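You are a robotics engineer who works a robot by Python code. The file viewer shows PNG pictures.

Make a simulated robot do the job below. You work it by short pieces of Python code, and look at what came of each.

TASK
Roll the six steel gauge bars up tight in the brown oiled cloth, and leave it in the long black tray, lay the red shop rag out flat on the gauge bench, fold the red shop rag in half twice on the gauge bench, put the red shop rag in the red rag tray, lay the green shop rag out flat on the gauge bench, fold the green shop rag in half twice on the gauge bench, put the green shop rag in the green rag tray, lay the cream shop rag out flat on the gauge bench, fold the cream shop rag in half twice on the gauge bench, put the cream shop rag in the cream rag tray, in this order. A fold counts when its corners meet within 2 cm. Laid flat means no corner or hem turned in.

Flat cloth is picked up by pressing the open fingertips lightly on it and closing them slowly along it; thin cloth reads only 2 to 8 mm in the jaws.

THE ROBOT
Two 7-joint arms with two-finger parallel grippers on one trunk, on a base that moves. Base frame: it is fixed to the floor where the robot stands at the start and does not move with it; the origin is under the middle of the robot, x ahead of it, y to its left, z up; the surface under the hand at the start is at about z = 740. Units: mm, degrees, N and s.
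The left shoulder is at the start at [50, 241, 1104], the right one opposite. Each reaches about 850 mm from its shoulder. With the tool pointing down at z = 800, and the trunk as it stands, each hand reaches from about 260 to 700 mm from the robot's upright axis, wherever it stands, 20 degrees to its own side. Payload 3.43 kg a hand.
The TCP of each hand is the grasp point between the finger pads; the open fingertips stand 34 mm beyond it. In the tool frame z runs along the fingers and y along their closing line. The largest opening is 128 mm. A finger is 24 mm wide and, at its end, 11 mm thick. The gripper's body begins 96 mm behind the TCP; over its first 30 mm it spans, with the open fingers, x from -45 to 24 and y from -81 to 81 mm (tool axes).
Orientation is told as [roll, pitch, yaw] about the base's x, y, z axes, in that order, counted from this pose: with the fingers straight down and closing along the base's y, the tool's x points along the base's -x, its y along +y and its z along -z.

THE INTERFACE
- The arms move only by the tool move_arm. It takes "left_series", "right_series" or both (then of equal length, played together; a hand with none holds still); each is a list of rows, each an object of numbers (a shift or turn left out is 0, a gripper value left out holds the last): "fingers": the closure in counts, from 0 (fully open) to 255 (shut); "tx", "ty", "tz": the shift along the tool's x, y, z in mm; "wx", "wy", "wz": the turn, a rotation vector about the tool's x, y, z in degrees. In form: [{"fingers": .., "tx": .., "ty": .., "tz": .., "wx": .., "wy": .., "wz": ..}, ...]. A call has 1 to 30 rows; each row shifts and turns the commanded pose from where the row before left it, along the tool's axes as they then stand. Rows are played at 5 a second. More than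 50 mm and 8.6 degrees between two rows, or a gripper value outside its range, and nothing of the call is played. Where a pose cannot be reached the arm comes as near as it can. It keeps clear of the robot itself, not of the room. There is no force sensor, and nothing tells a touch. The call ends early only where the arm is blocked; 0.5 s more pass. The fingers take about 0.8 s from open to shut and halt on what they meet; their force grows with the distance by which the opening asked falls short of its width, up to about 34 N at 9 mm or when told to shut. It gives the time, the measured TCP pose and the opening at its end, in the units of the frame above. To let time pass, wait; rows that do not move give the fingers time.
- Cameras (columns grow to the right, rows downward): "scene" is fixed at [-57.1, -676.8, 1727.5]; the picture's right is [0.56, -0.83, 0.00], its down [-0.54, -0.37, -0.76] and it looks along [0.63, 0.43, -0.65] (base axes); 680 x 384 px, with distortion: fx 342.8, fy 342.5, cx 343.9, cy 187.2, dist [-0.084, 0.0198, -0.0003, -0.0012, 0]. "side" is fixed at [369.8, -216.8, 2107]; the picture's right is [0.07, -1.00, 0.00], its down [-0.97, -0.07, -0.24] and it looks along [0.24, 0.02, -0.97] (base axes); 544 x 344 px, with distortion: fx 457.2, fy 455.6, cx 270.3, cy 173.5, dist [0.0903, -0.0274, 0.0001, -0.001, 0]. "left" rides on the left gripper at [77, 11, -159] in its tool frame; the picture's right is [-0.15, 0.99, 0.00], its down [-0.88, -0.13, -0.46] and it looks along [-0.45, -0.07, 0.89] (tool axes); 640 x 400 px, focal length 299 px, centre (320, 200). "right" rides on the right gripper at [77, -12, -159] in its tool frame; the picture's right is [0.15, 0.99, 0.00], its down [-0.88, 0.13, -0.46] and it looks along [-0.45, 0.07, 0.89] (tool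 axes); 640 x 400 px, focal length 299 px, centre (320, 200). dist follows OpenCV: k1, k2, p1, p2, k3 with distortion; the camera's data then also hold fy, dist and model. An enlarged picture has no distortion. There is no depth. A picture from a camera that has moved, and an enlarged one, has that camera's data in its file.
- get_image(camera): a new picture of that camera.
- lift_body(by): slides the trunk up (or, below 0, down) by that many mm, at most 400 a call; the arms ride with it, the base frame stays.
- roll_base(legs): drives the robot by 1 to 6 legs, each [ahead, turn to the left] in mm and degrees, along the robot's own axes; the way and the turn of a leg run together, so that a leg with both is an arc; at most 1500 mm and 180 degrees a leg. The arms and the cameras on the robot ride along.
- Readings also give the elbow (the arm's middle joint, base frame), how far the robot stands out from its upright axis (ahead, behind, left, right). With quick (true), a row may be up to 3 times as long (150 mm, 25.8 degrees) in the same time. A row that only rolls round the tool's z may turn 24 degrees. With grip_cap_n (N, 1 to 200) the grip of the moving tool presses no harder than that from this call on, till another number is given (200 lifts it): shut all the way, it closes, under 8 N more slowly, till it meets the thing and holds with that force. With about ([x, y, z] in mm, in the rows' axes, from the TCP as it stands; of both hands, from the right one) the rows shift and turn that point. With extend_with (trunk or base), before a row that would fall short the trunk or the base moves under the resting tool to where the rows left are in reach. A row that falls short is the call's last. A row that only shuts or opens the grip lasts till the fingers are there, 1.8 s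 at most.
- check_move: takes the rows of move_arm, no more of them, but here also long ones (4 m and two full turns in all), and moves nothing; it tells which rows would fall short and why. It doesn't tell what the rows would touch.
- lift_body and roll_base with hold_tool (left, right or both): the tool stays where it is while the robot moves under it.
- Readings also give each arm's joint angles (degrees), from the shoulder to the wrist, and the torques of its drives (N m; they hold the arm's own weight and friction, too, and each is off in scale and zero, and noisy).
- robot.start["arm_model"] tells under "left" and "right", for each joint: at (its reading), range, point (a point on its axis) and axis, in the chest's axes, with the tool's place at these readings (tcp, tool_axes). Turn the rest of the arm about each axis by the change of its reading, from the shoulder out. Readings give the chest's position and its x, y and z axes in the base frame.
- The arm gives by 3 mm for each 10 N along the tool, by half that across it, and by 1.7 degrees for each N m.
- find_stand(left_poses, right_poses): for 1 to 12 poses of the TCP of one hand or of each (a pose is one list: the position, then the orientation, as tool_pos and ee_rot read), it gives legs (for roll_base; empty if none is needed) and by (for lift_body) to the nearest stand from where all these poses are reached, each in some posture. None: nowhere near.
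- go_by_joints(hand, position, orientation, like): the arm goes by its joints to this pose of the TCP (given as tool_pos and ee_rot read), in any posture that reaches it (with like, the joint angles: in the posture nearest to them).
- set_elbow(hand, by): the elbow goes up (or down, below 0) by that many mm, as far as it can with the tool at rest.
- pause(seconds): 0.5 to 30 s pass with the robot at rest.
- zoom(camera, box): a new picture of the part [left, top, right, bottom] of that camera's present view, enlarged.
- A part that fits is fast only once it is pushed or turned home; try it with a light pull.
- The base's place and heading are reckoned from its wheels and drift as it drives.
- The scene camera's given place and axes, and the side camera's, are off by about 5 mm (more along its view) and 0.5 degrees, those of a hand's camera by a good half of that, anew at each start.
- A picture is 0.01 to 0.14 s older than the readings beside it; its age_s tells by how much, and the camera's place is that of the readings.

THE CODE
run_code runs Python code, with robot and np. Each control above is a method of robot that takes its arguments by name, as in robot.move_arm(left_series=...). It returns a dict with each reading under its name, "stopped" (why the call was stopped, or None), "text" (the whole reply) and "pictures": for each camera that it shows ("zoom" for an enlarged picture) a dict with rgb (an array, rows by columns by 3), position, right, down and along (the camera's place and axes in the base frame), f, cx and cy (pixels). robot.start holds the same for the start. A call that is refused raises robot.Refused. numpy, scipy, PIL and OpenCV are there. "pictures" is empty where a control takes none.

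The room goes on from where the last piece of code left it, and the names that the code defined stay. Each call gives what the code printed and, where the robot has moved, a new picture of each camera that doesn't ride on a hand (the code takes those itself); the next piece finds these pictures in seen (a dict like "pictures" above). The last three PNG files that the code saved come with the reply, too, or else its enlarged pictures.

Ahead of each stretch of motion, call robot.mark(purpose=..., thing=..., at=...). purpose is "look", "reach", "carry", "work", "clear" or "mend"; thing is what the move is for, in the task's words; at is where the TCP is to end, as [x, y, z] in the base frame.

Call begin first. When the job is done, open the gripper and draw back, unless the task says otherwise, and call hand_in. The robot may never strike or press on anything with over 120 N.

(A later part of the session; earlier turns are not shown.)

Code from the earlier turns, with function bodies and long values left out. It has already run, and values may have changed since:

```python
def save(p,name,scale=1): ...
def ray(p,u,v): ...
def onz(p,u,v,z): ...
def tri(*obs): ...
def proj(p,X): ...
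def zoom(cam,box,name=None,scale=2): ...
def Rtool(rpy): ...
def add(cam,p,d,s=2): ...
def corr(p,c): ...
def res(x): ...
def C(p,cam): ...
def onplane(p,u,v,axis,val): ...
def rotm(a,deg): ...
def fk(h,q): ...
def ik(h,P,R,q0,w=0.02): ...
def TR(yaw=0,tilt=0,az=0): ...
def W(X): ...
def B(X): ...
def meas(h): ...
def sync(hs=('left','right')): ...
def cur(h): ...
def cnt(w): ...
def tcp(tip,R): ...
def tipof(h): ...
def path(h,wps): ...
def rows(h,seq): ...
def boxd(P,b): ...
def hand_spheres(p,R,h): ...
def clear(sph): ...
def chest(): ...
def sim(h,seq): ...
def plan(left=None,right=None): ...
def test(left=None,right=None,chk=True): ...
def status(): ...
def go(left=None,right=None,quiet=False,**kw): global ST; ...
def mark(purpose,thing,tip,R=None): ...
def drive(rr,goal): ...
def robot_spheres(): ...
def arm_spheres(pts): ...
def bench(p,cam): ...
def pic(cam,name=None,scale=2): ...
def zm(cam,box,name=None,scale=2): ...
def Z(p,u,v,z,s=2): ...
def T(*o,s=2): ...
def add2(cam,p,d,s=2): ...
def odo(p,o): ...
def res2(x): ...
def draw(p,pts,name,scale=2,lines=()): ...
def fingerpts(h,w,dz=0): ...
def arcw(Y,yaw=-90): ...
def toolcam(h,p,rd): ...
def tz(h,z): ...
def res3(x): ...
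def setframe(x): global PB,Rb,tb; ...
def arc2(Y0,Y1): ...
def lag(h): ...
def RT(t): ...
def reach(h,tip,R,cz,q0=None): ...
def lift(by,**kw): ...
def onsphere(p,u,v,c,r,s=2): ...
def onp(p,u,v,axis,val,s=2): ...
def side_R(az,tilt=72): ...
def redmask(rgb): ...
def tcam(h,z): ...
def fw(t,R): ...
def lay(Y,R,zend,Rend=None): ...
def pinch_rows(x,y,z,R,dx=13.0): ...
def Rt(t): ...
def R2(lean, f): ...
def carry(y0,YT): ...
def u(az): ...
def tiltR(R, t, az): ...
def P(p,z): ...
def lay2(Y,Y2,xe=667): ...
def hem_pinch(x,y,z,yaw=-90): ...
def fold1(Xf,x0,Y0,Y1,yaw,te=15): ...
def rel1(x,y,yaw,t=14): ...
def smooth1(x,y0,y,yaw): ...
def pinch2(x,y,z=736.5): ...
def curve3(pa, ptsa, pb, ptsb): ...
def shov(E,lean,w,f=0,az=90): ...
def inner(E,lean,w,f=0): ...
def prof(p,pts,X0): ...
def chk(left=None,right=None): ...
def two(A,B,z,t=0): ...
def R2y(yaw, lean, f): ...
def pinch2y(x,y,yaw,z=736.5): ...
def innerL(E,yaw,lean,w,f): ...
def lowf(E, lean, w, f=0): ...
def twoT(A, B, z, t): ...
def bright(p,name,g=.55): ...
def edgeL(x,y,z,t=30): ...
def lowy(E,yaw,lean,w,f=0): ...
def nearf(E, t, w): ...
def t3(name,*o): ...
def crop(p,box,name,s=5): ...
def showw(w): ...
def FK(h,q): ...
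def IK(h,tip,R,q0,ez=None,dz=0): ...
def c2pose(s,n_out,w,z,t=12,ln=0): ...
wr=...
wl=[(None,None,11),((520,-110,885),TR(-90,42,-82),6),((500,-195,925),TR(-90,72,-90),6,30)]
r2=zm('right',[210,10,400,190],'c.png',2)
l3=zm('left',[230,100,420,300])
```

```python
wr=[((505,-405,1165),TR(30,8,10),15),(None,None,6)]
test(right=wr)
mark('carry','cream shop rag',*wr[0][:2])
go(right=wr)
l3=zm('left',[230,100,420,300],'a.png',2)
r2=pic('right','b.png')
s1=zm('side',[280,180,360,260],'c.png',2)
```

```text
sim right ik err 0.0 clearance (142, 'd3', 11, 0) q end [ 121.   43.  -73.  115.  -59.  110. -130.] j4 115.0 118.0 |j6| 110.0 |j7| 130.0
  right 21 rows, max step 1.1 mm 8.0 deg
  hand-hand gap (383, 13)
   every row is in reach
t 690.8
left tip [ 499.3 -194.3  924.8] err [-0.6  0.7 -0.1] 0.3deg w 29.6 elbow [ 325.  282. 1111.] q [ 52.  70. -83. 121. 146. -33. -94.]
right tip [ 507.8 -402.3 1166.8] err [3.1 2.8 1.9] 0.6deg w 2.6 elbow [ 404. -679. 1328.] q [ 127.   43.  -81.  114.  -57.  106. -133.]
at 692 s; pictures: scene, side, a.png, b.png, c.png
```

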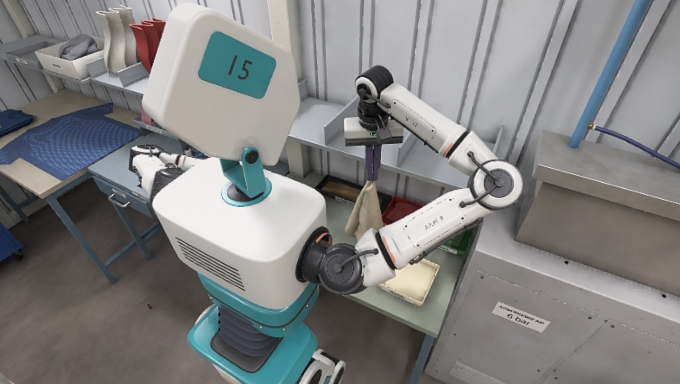

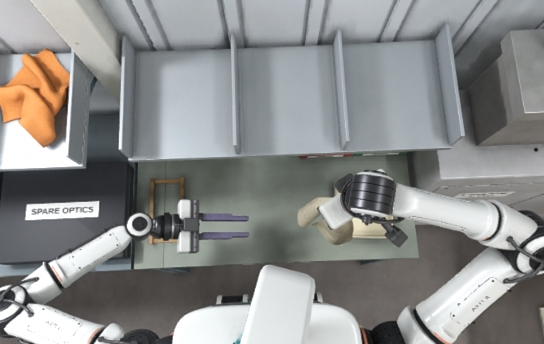

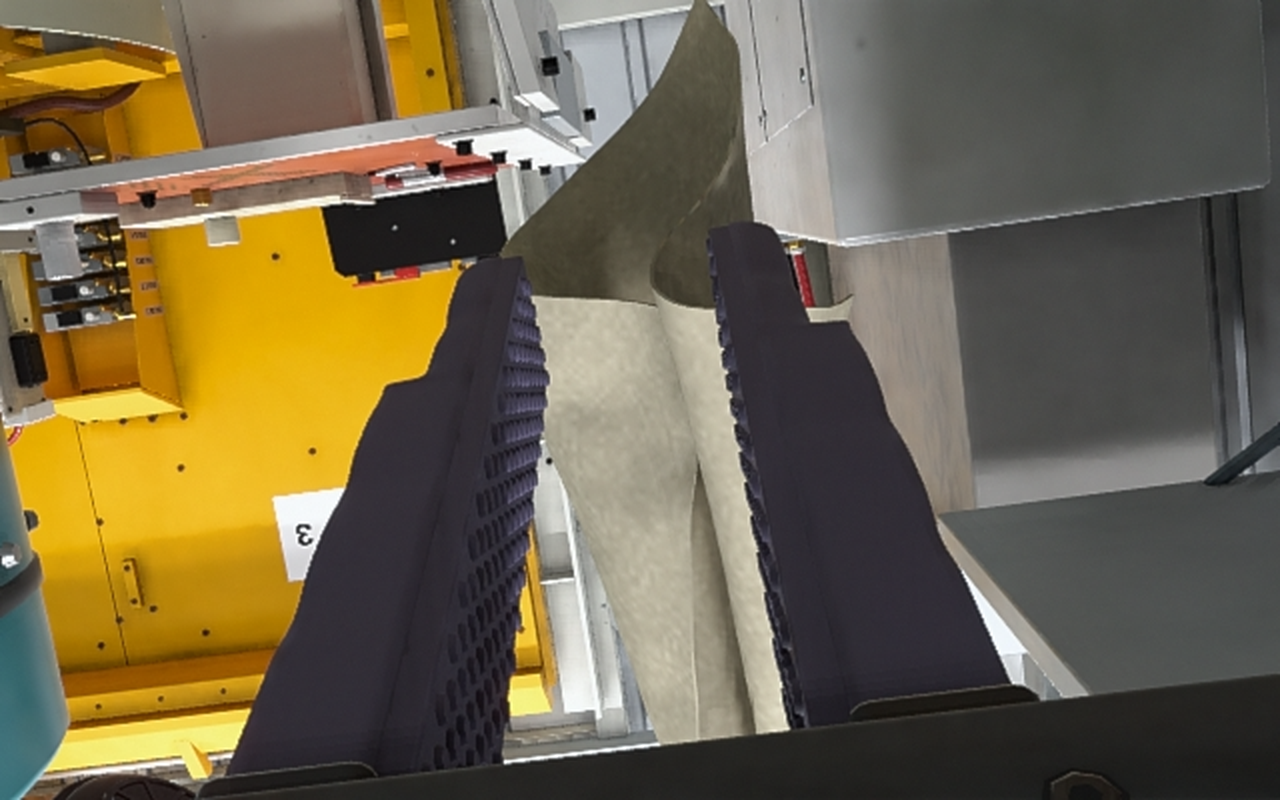

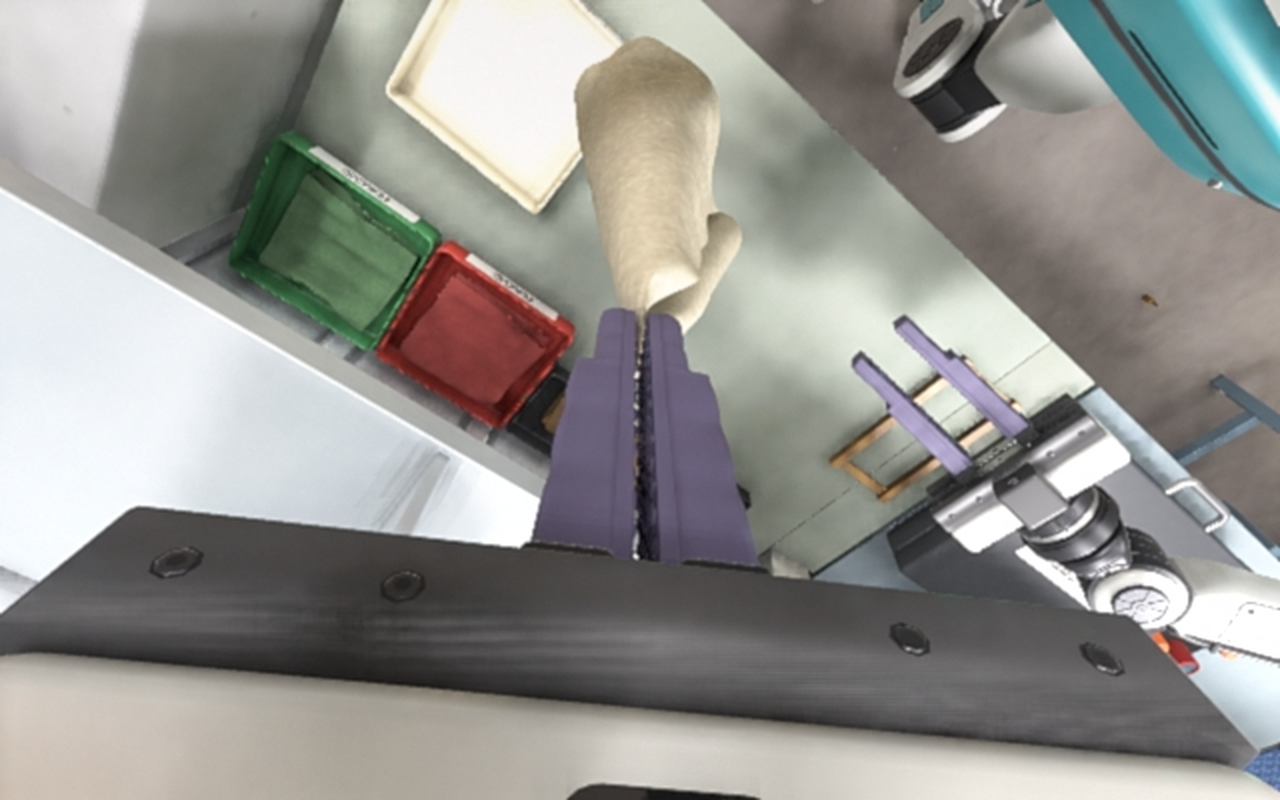

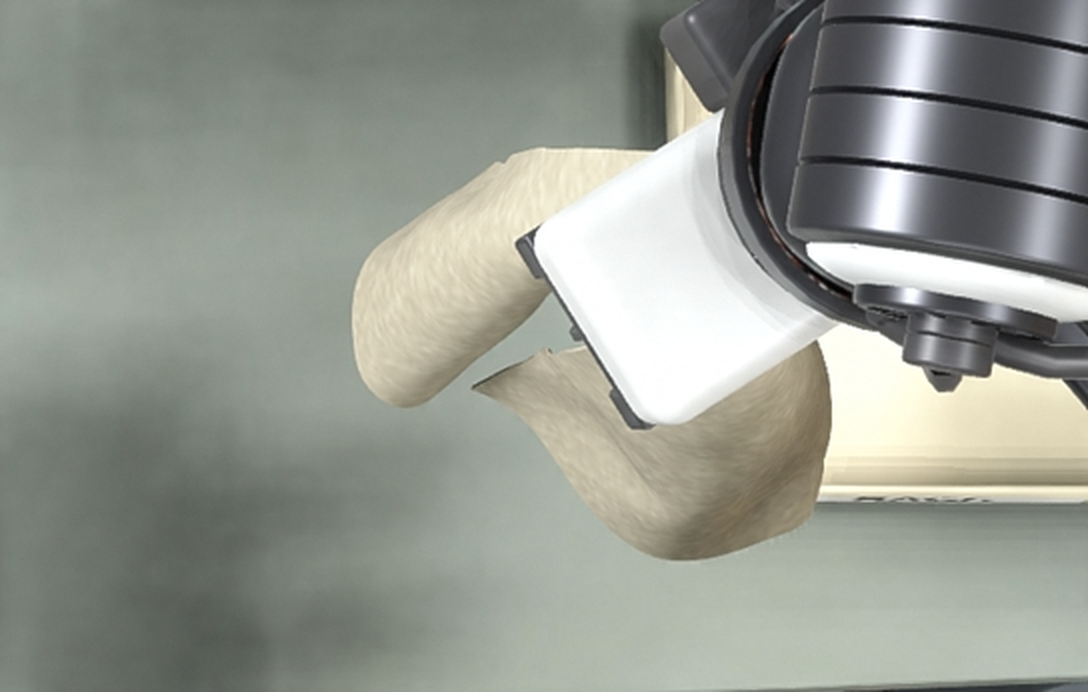

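```python
l4=zm('left',[280,140,380,210],'a.png',2)
s2=zm('scene',[335,190,395,255],'b.png',2)
s1=zm('side',[292,195,337,240],'c.png',2)
```

```text
at 693 s; pictures: a.png, b.png, c.png
```

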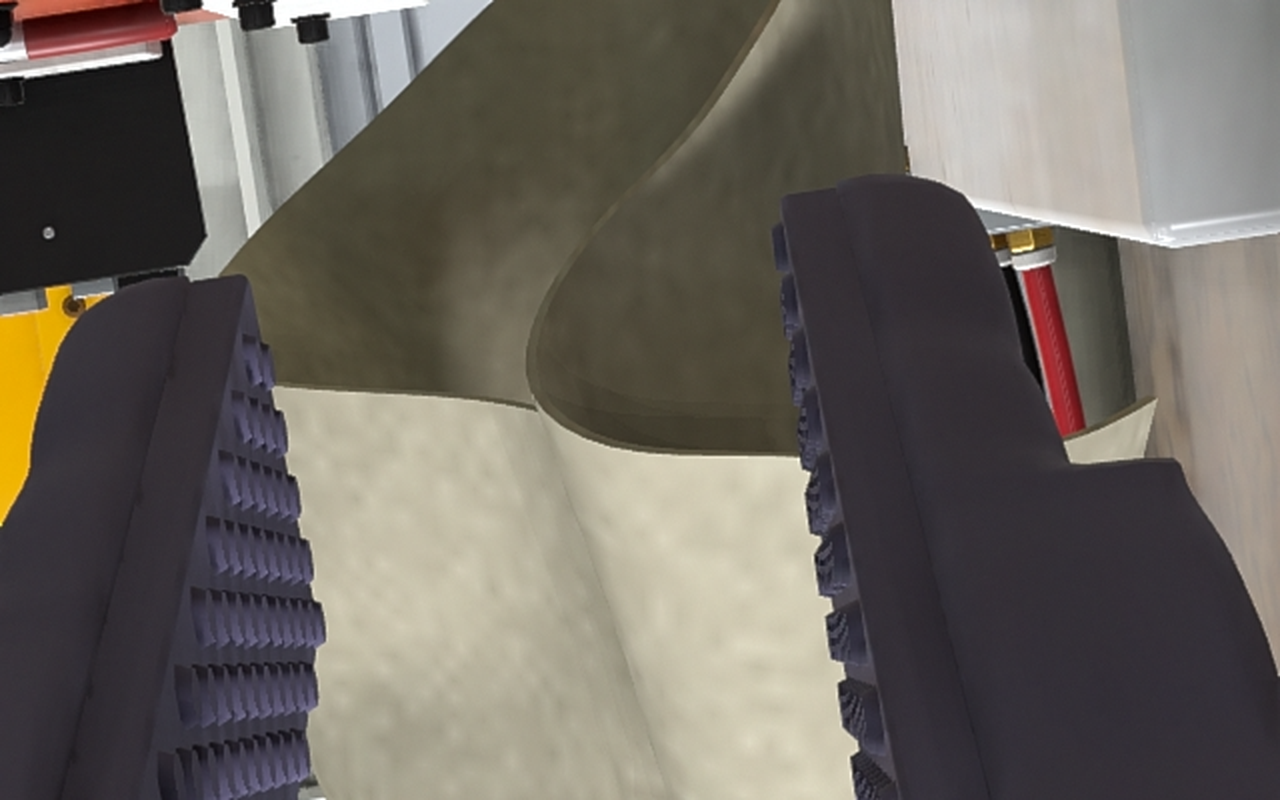

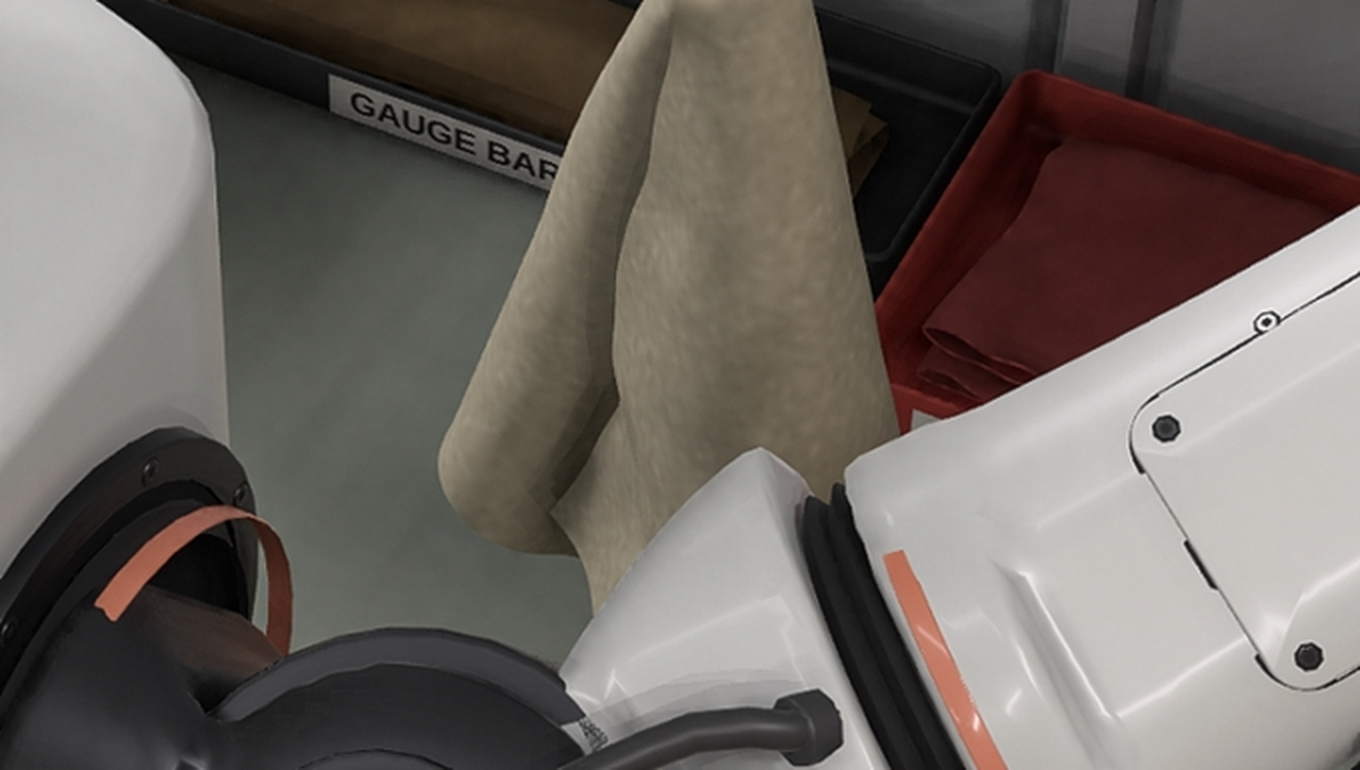

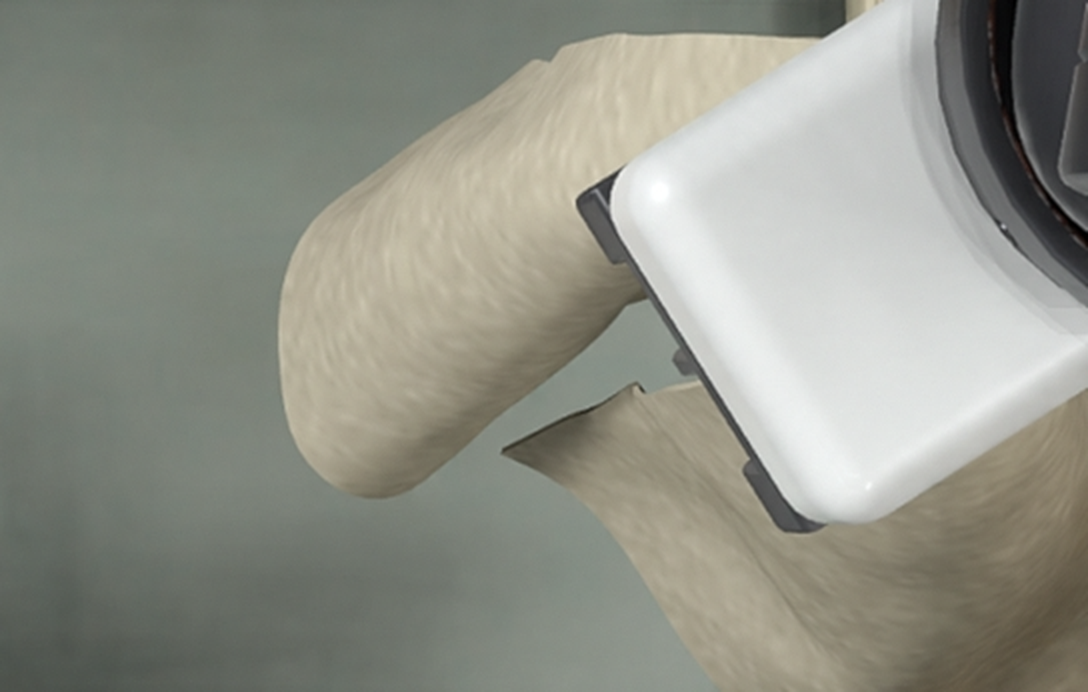

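```python
C3=t3('C3',(s2,550,513),(s1,502,452))
print('lower hem of C3');curve3(s2,[(565,535),(582,565),(592,605)],s1,[(502,452),(540,470),(575,492),(620,550),(690,690)])
print('lower hem of C3 (left)');curve3(l4,[(535,408),(450,397),(360,390),(280,386)],s1,[(502,452),(540,470),(575,492),(620,550),(690,690),(800,800)])
print('upper hem');curve3(s2,[(570,485),(595,445),(618,402),(612,350),(617,280),(635,200)],s1,[(502,452),(570,418),(636,384),(645,393),(700,380)])
print('roll hem');curve3(l4,[(790,455),(700,455),(620,447),(560,425),(530,380),(533,330),(560,270),(600,220),(680,140),(760,30)],s2,[(470,380),(445,440),(438,470),(450,510),(480,538),(520,552),(575,555),(640,560)])
print('roll hem/side');curve3(l4,[(790,455),(700,455),(620,447),(560,425),(530,380),(533,330),(560,270),(600,220),(680,140)],s1,[(400,160),(320,215),(285,270),(280,360),(295,440),(330,480),(380,497),(420,480),(480,435),(560,365),(630,305)])
print('C1',T((l4,1158,397),(s1,548,60)))
```

```text
C3 [ 497.6 -362.3  940.1] [0.4 0.4]
lower hem of C3
(565, 535) [ 493.7 -369.   939.2] [0. 0.]
(582, 565) [ 491.2 -374.9  933.1] [0.4 0.4]
(592, 605) [ 493.5 -376.8  915.9] [0.6 0.6]
lower hem of C3 (left)
(535, 408) [ 489.2 -375.   938.1] [0.1 0.1]
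(450, 397) [ 479.5 -381.7  935.9] [0.1 0.1]
(360, 390) [ 468.7 -386.6  934. ] [0.1 0.1]
(280, 386) [ 458.9 -391.1  932.4] [0.1 0.1]
upper hem
(570, 485) [ 498.7 -367.7  952.6] [0. 0.]
(595, 445) [ 499.9 -373.7  969.6] [0.1 0.1]
(618, 402) [ 500.9 -379.2  987.4] [0. 0.]
(612, 350) [ 496.6 -379.  1009.9] [0. 0.]
(617, 280) [ 493.7 -380.9 1037.7] [0.1 0.1]
(635, 200) [ 491.7 -383.1 1066.4] [2.5 2.5]
roll hem
(790, 455) [ 516.3 -325.7  942.8] [0. 0.]
(700, 455) [ 507.4 -327.1  941.6] [0.2 0.2]
(620, 447) [ 499.6 -329.3  939.9] [0.1 0.1]
(560, 425) [ 491.3 -384.6  941.1] [0. 0.]
(530, 380) [ 491.2 -339.1  932.7] [0. 0.]
(533, 330) [ 491.4 -354.9  928.4] [0. 0.]
(560, 270) [ 495.6 -343.4  922.2] [0. 0.]
(600, 220) [ 500.6 -338.2  917.6] [0. 0.]
(680, 140) [ 509.6 -360.5  910.8] [0. 0.]
(760, 30) [ 519.6 -361.3  900.5] [0. 0.]
roll hem/side
(790, 455) [ 517.1 -380.1  947.8] [0. 0.]
(700, 455) [ 507.1 -367.4  945.3] [0.1 0.1]
(620, 447) [ 499.8 -327.9  939.9] [0. 0.]
(560, 425) [ 493.1 -347.5  938.3] [0. 0.]
(530, 380) [ 491.2 -341.5  932.9] [0.2 0.2]
(533, 330) [ 492.1 -341.9  927.8] [0. 0.]
(560, 270) [ 496.  -334.   921.9] [0. 0.]
(600, 220) [ 500.8 -331.   917.5] [0. 0.]
(680, 140) [ 509.6 -367.7  910.8] [0. 0.]
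C1 (array([ 560.6, -373.4,  946.8]), array([2.2, 2.2]))
at 693 s; pictures: none, as the robot has not moved
```

```python
for yaw,t,az,tip in [(55,35,-20,(570,-450,1165)),(58,38,-15,(570,-450,1165)),(50,40,-25,(575,-470,1165)),(45,40,-30,(575,-480,1165))]:
    wr=[(tip,TR(yaw,t,az),8),(None,None,5)]
    print(yaw,t,az);test(right=wr)
```

```text
55 35 -20
 sim right ik err 0.0 clearance (144, 'd3', 10, 5) q end [ 128.   46.  -83.  128.  -82.  107. -156.] j4 116.0 128.0 |j6| 108.0 |j7| 156.0
  right 13 rows, max step 11.7 mm 4.8 deg
  hand-hand gap (373, 7)
   every row is in reach
58 38 -15
 sim right ik err 0.0 clearance (148, 'd3', 10, 3) q end [ 128.   48.  -82.  132.  -85.  105. -158.] j4 117.0 132.0 |j6| 107.0 |j7| 158.0
  right 13 rows, max step 11.6 mm 5.3 deg
  hand-hand gap (376, 7)
   every row is in reach
50 40 -25
 sim right ik err 0.0 clearance (146, 'd3', 1, 6) q end [ 129.   46.  -85.  131.  -87.  109. -151.] j4 116.0 131.0 |j6| 109.0 |j7| 151.0
  right 13 rows, max step 14.2 mm 5.0 deg
  hand-hand gap (372, 7)
   every row is in reach
45 40 -30
 sim right ik err 0.0 clearance (145, 'd3', 1, 6) q end [ 130.   46.  -87.  130.  -86.  111. -148.] j4 116.0 130.0 |j6| 111.0 |j7| 148.0
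  right 13 rows, max step 15.4 mm 4.8 deg
  hand-hand gap (372, 7)
   every row is in reach
at 693 s; pictures: scene, side
```

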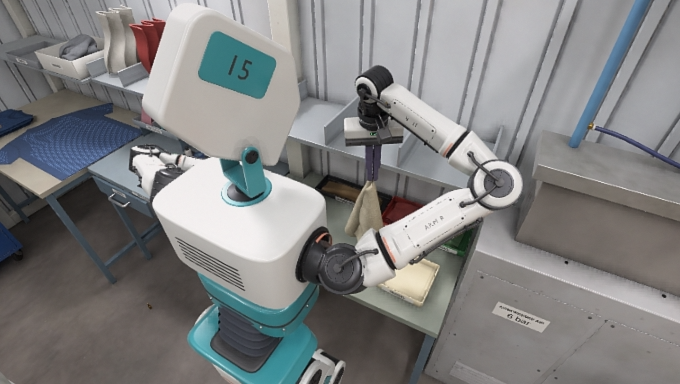

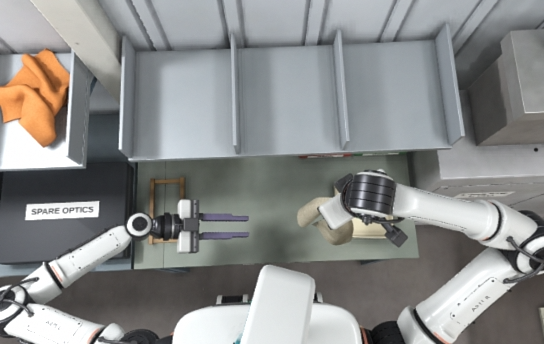

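```python
for yaw,t,az,tip in [(15,55,105,(510,-380,1165)),(5,58,95,(510,-380,1165))]:
    wr=[(tip,TR(yaw,t,az),9),(None,None,6)]
    print(yaw,t,az);test(right=wr)
```

```text
15 55 105
 sim right ik err 0.0 clearance (84, 'shelf', 10, 8) q end [ 103.   68.  -79.  107.  -30.   82. -149.] j4 107.0 113.0 |j6| 103.0 |j7| 149.0
  right 15 rows, max step 3.4 mm 6.6 deg
  hand-hand gap (397, 0)
   every row is in reach
5 58 95
 sim right ik err 0.0 clearance (101, 'shelf', 10, 8) q end [ 103.   76.  -80.  115.  -31.   73. -143.] j4 112.0 115.0 |j6| 103.0 |j7| 143.0
  right 15 rows, max step 3.5 mm 7.1 deg
  hand-hand gap (398, 0)
   every row is in reach
at 693 s; pictures: scene, side
```

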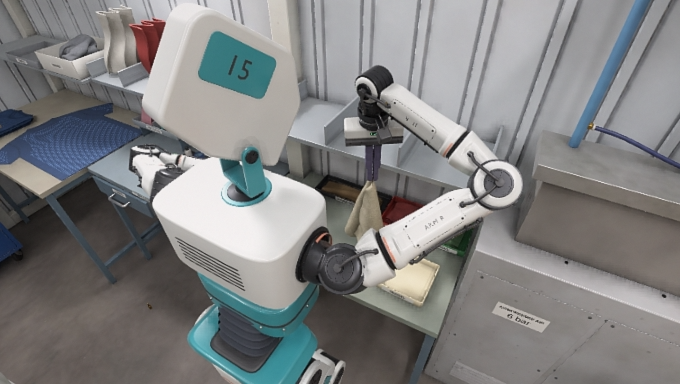

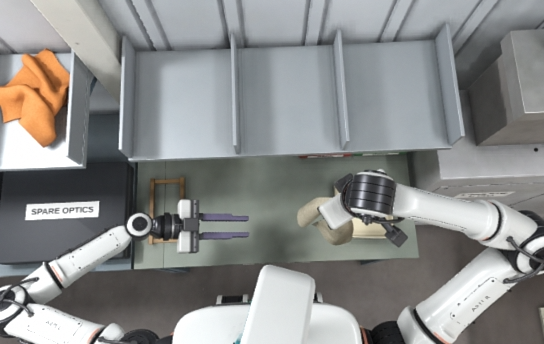

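```python
wr=[((510,-385,1165),TR(20,55,106),9),(None,None,6)]
test(right=wr)
mark('carry','cream shop rag',*wr[0][:2])
go(right=wr)
l3=zm('left',[230,100,420,300],'a.png',2)
s2=zm('scene',[325,170,405,260],'b.png',2)
s1=zm('side',[275,180,355,250],'c.png',2)
```

```text
sim right ik err 0.0 clearance (79, 'shelf', 10, 8) q end [ 102.   68.  -79.  106.  -30.   83. -154.] j4 106.0 114.0 |j6| 103.0 |j7| 154.0
  right 15 rows, max step 3.5 mm 6.4 deg
  hand-hand gap (398, 0)
   every row is in reach
t 695.8
left tip [ 499.3 -194.3  924.9] err [-0.6  0.7  0. ] 0.3deg w 29.6 elbow [ 325.  282. 1111.] q [ 52.  70. -83. 122. 146. -33. -94.]
right tip [ 512.8 -383.8 1167. ] err [2.7 1.3 2.1] 0.4deg w 2.6 elbow [ 349. -760. 1211.] q [ 101.   68.  -77.  106.  -31.   84. -153.]
at 696 s; pictures: scene, side, a.png, b.png, c.png
```

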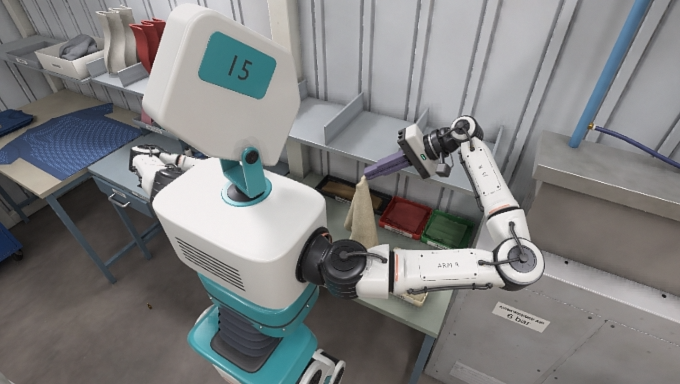

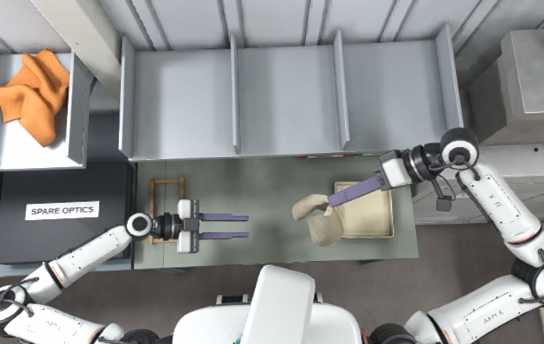

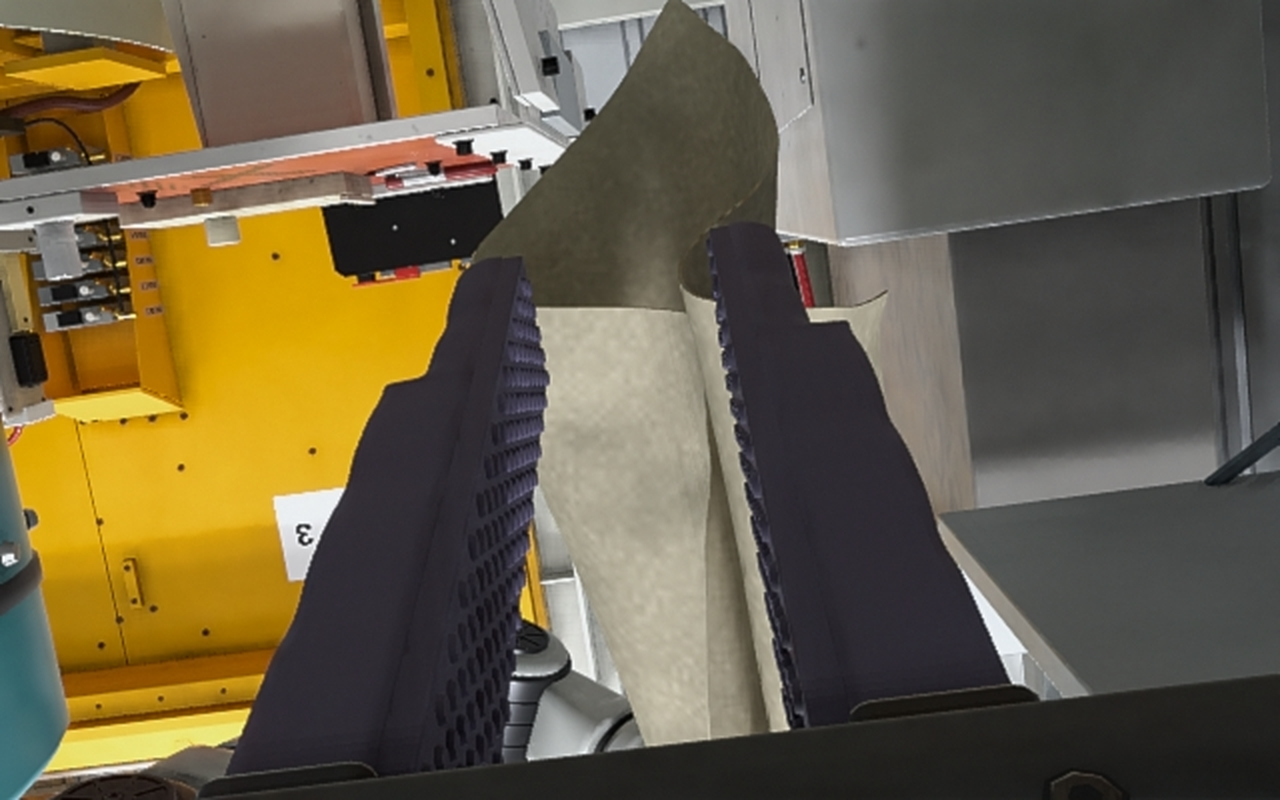

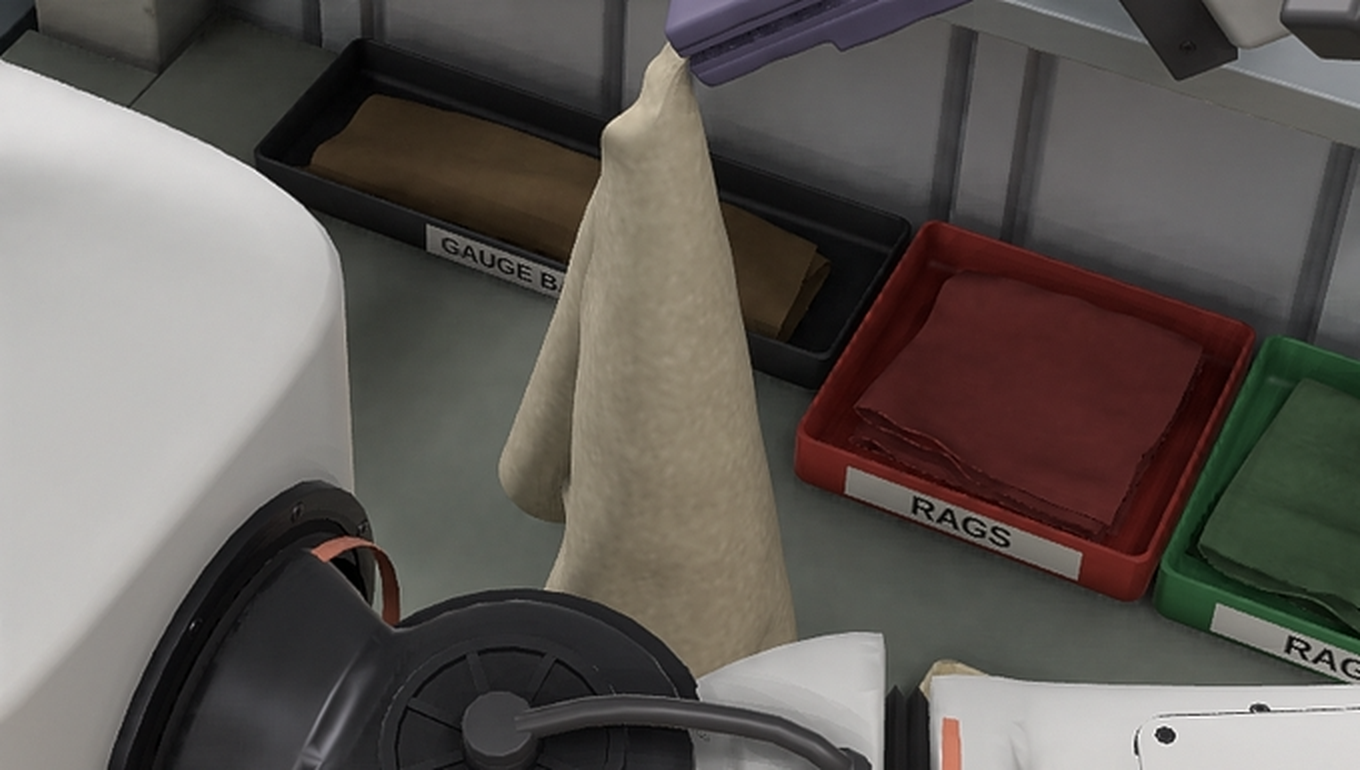

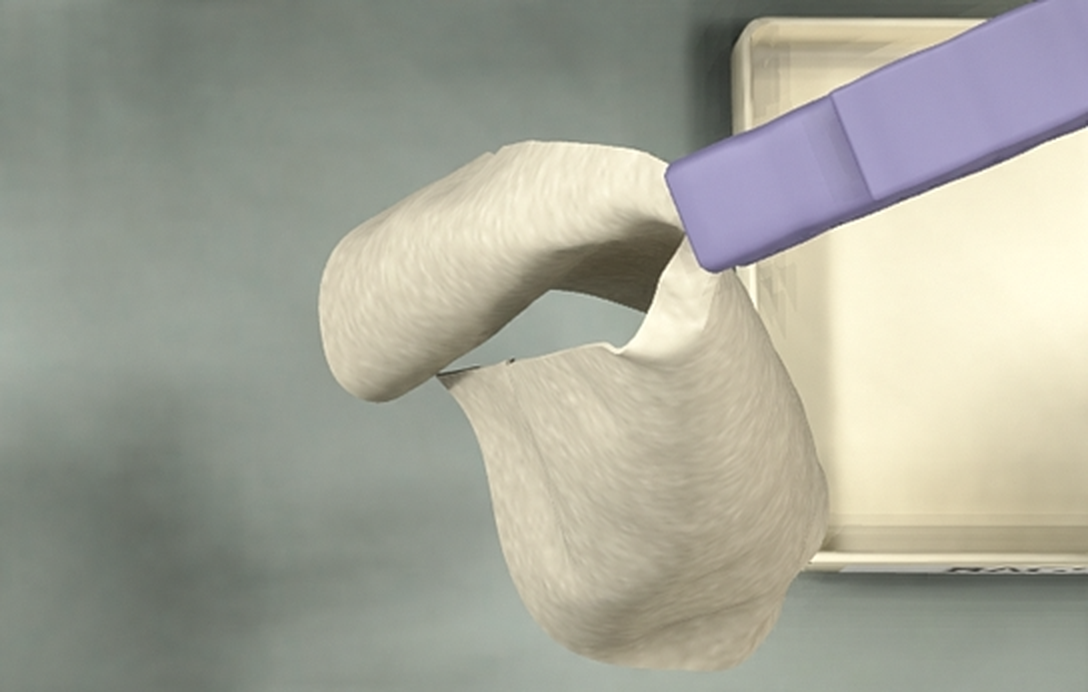

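```python
l4=zm('left',[280,140,380,210],'a.png',2)
s1=zm('side',[288,195,333,240],'c.png',2)
rgL=np.array(robot.start['arm_model']['left']['range']);print(rgL.tolist())
for tip,R in [((500,-250,1183),TR(-140,168,-140)),((500,-250,1100),TR(-140,168,-140)),((500,-250,1183),TR(-110,165,-110))]:
  for q0 in ([40,40,-40,80,160,-100,-90],[40,40,-40,80,20,100,-100],[40,40,-40,80,-120,-100,0],[40,40,-40,80,60,100,120]):
    q,e,pts=IK('left',np.array(tip,float),R,np.array(q0,float));print(tip,q.round(),round(e,1),pts[3].round(),pts[5].round())
```

```text
[[-66.0, 170.0], [-23.0, 147.0], [-147.0, 147.0], [2.0, 144.0], [-164.0, 164.0], [-115.0, 115.0], [-172.0, 172.0]]
(500, -250, 1183) [  9. -11. -28.  87. 163. -84. -67.] 0.0 [282. -68. 885.] [ 543. -214.  919.]
(500, -250, 1183) [   1.  -22.    8.  123.  -53.   77. -171.] 198.8 [ 246. -112.  893.] [ 503.  -24. 1022.]
(500, -250, 1183) [  28.   10.  -59.   87. -163.  -84.  -97.] 0.0 [375.  36. 914.] [ 543. -214.  919.]
(500, -250, 1183) [ 32.  11. -64.  87.  21.  85.  80.] 0.0 [389.  44. 924.] [ 543. -214.  919.]
(500, -250, 1100) [   9.  -11.  -27.   71.  163. -100.  -71.] 0.0 [285. -67. 886.] [ 543. -214.  836.]
(500, -250, 1100) [   1.  -22.   19.  108.  -46.   96. -171.] 225.8 [ 244. -109.  892.] [520.   5. 929.]
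(500, -250, 1100) [  28.    7.  -66.   71. -163. -100.  -99.] 0.0 [374.  23. 912.] [ 543. -214.  836.]
(500, -250, 1100) [ 28.   7. -65.  71.  17. 100.  82.] 0.0 [373.  22. 912.] [ 543. -214.  836.]
(500, -250, 1183) [  5.  -5. -29.  95. 163. -75. -96.] 0.0 [267. -36. 876.] [ 524. -184.  922.]
(500, -250, 1183) [   5.  -22.    6.  143.  -82.   63. -171.] 241.7 [ 264. -113.  896.] [ 442.   -9. 1115.]
(500, -250, 1183) [  25.   15.  -58.   95. -163.  -75. -126.] 0.0 [358.  66. 910.] [ 524. -184.  922.]
(500, -250, 1183) [ 24.  15. -57.  95.  16.  75.  55.] 0.0 [354.  63. 908.] [ 524. -184.  922.]
at 696 s; pictures: a.png, c.png
```

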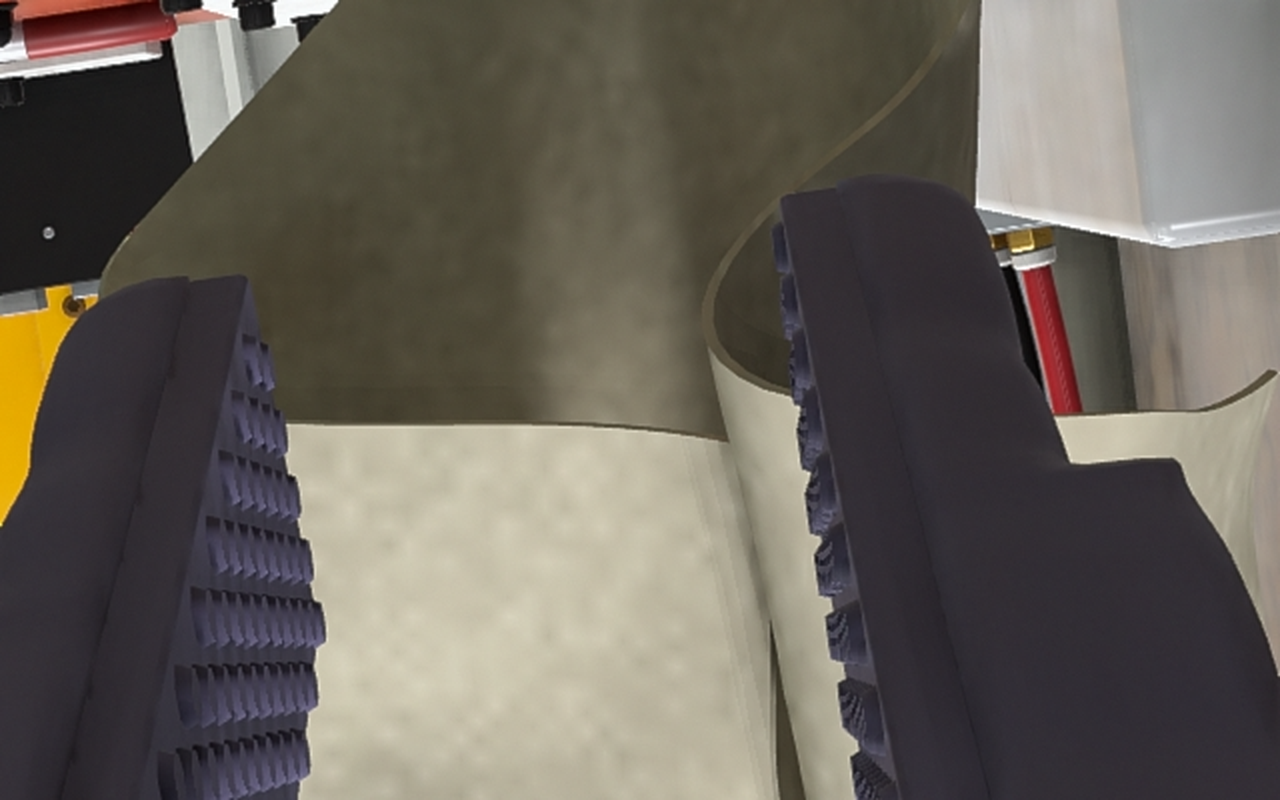

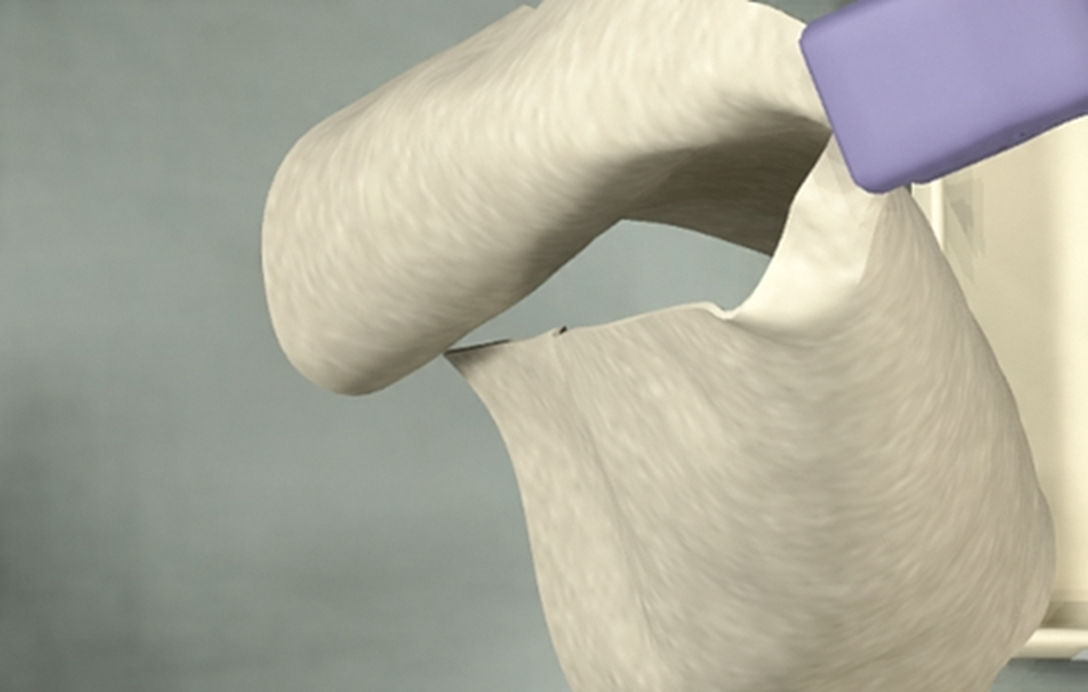

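```python
for tipR,tipL,RL in [((515,-290,1335),(499,-218,1055),TR(-120,152,-108)),((525,-240,1345),(509,-168,1065),TR(-120,152,-108)),((525,-240,1345),(509,-168,1065),TR(-125,156,-112))]:
    wr=[(((510+tipR[0])/2,-360,1270),TR(33,44,96),6),(tipR,TR(45,34,85),6),(None,None,5)]
    wl=[((505,-195,975),TR(-100,112,-97),7),(tipL,RL,7,24)]
    test(wl,wr)
    q,e,pts=IK('left',np.array(tipL,float),RL,np.array([30,30,-50,90,160,-80,-90.]));print(q.round(),round(e,1),pts[3].round(),pts[5].round())
```

```text
sim left ik err 0.0 clearance (33, 'bench', 29, 13) q end [   7.    9.  -30.   80.  164.  -92. -115.] j4 80.0 117.0 |j6| 92.0 |j7| 119.0
 sim right ik err 0.0 clearance (92, 'shelf', 10, 0) q end [ 130.   35.  -70.   86.  -44.   97. -151.] j4 86.0 106.0 |j6| 97.0 |j7| 153.0
  left 17 rows, max step 13.5 mm 5.8 deg
  right 17 rows, max step 22.1 mm 3.5 deg
  hand-hand gap (358, 0)
   every row is in reach
[   7.    8.  -29.   80.  163.  -93. -114.] 0.0 [275.  35. 878.] [538. -98. 817.]
 sim left ik err 0.0 clearance (43, 'bench', 29, 13) q end [   6.   10.  -22.   82.  164.  -94. -107.] j4 82.0 117.0 |j6| 94.0 |j7| 119.0
 sim right ik err 0.0 clearance (91, 'shelf', 10, 0) q end [ 131.   26.  -72.   79.  -45.   95. -150.] j4 79.0 106.0 |j6| 95.0 |j7| 153.0
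  left 17 rows, max step 13.8 mm 5.8 deg
  right 17 rows, max step 33.2 mm 3.5 deg
  hand-hand gap (358, 0)
   every row is in reach
[   5.   10.  -21.   82.  163.  -95. -106.] 0.0 [267.  47. 878.] [548. -48. 827.]
 sim left ik err 0.0 clearance (34, 'bench', 29, 13) q end [   6.    6.  -20.   79.  164.  -98. -103.] j4 79.0 117.0 |j6| 98.0 |j7| 119.0
 sim right ik err 0.0 clearance (91, 'shelf', 10, 0) q end [ 131.   26.  -72.   79.  -45.   95. -150.] j4 79.0 106.0 |j6| 95.0 |j7| 153.0
  left 17 rows, max step 13.6 mm 6.4 deg
  right 17 rows, max step 33.2 mm 3.5 deg
  hand-hand gap (358, 0)
   every row is in reach
[   6.    6.  -19.   79.  163.  -98. -103.] 0.0 [269.  25. 876.] [550. -66. 818.]
at 696 s; pictures: scene, side
```

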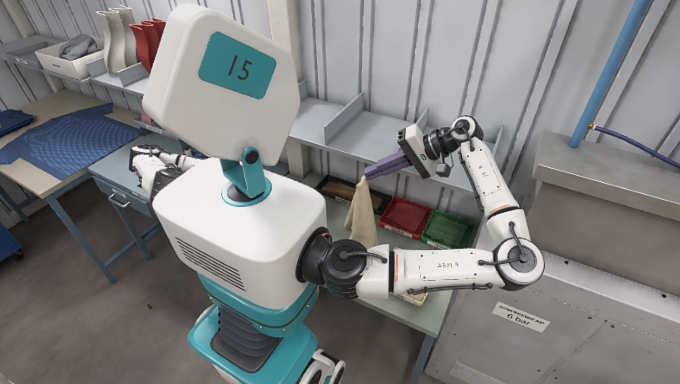

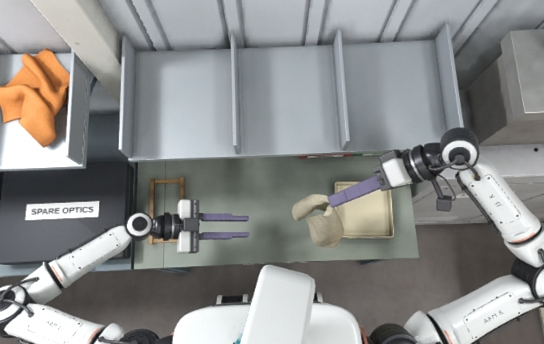

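```python
wr=[((513,-355,1295),TR(33,47,96),6),((515,-295,1380),TR(45,39,85),6),(None,None,7)]
wl=[((505,-190,1005),TR(-100,112,-97),7),((499,-212,1095),TR(-120,153,-108),7,24)]
test(wl,wr)
mark('reach','cream shop rag',*wl[-1][:2])
go(wl,wr)
l3=zm('left',[220,60,420,260],'a.png',2)
s2=zm('scene',[290,110,390,220],'b.png',2)
s1=zm('side',[235,160,335,250],'c.png',2)
```

```text
sim left ik err 0.0 clearance (58, 'case', 25, 8) q end [   6.    9.  -27.   88.  164.  -86. -111.] j4 88.0 118.0 |j6| 86.0 |j7| 115.0
 sim right ik err 0.0 clearance (93, 'shelf', 10, 0) q end [ 132.   34.  -69.   78.  -42.   98. -152.] j4 78.0 106.0 |j6| 98.0 |j7| 153.0
  left 19 rows, max step 14.5 mm 6.0 deg
  right 19 rows, max step 26.8 mm 3.3 deg
  hand-hand gap (358, 0)
   every row is in reach
t 700.2
left tip [ 499.2 -213.2 1094.5] err [ 0.1 -0.9 -0.4] 0.6deg w 24.0 elbow [268.  44. 878.] q [   6.    9.  -28.   89.  164.  -86. -111.]
right tip [ 518.7 -293.2 1379.9] err [ 3.6  1.9 -0.1] 0.4deg w 2.6 elbow [ 409. -638. 1365.] q [ 133.   34.  -70.   78.  -42.   98. -153.]
at 702 s; pictures: scene, side, a.png, b.png, c.png
```

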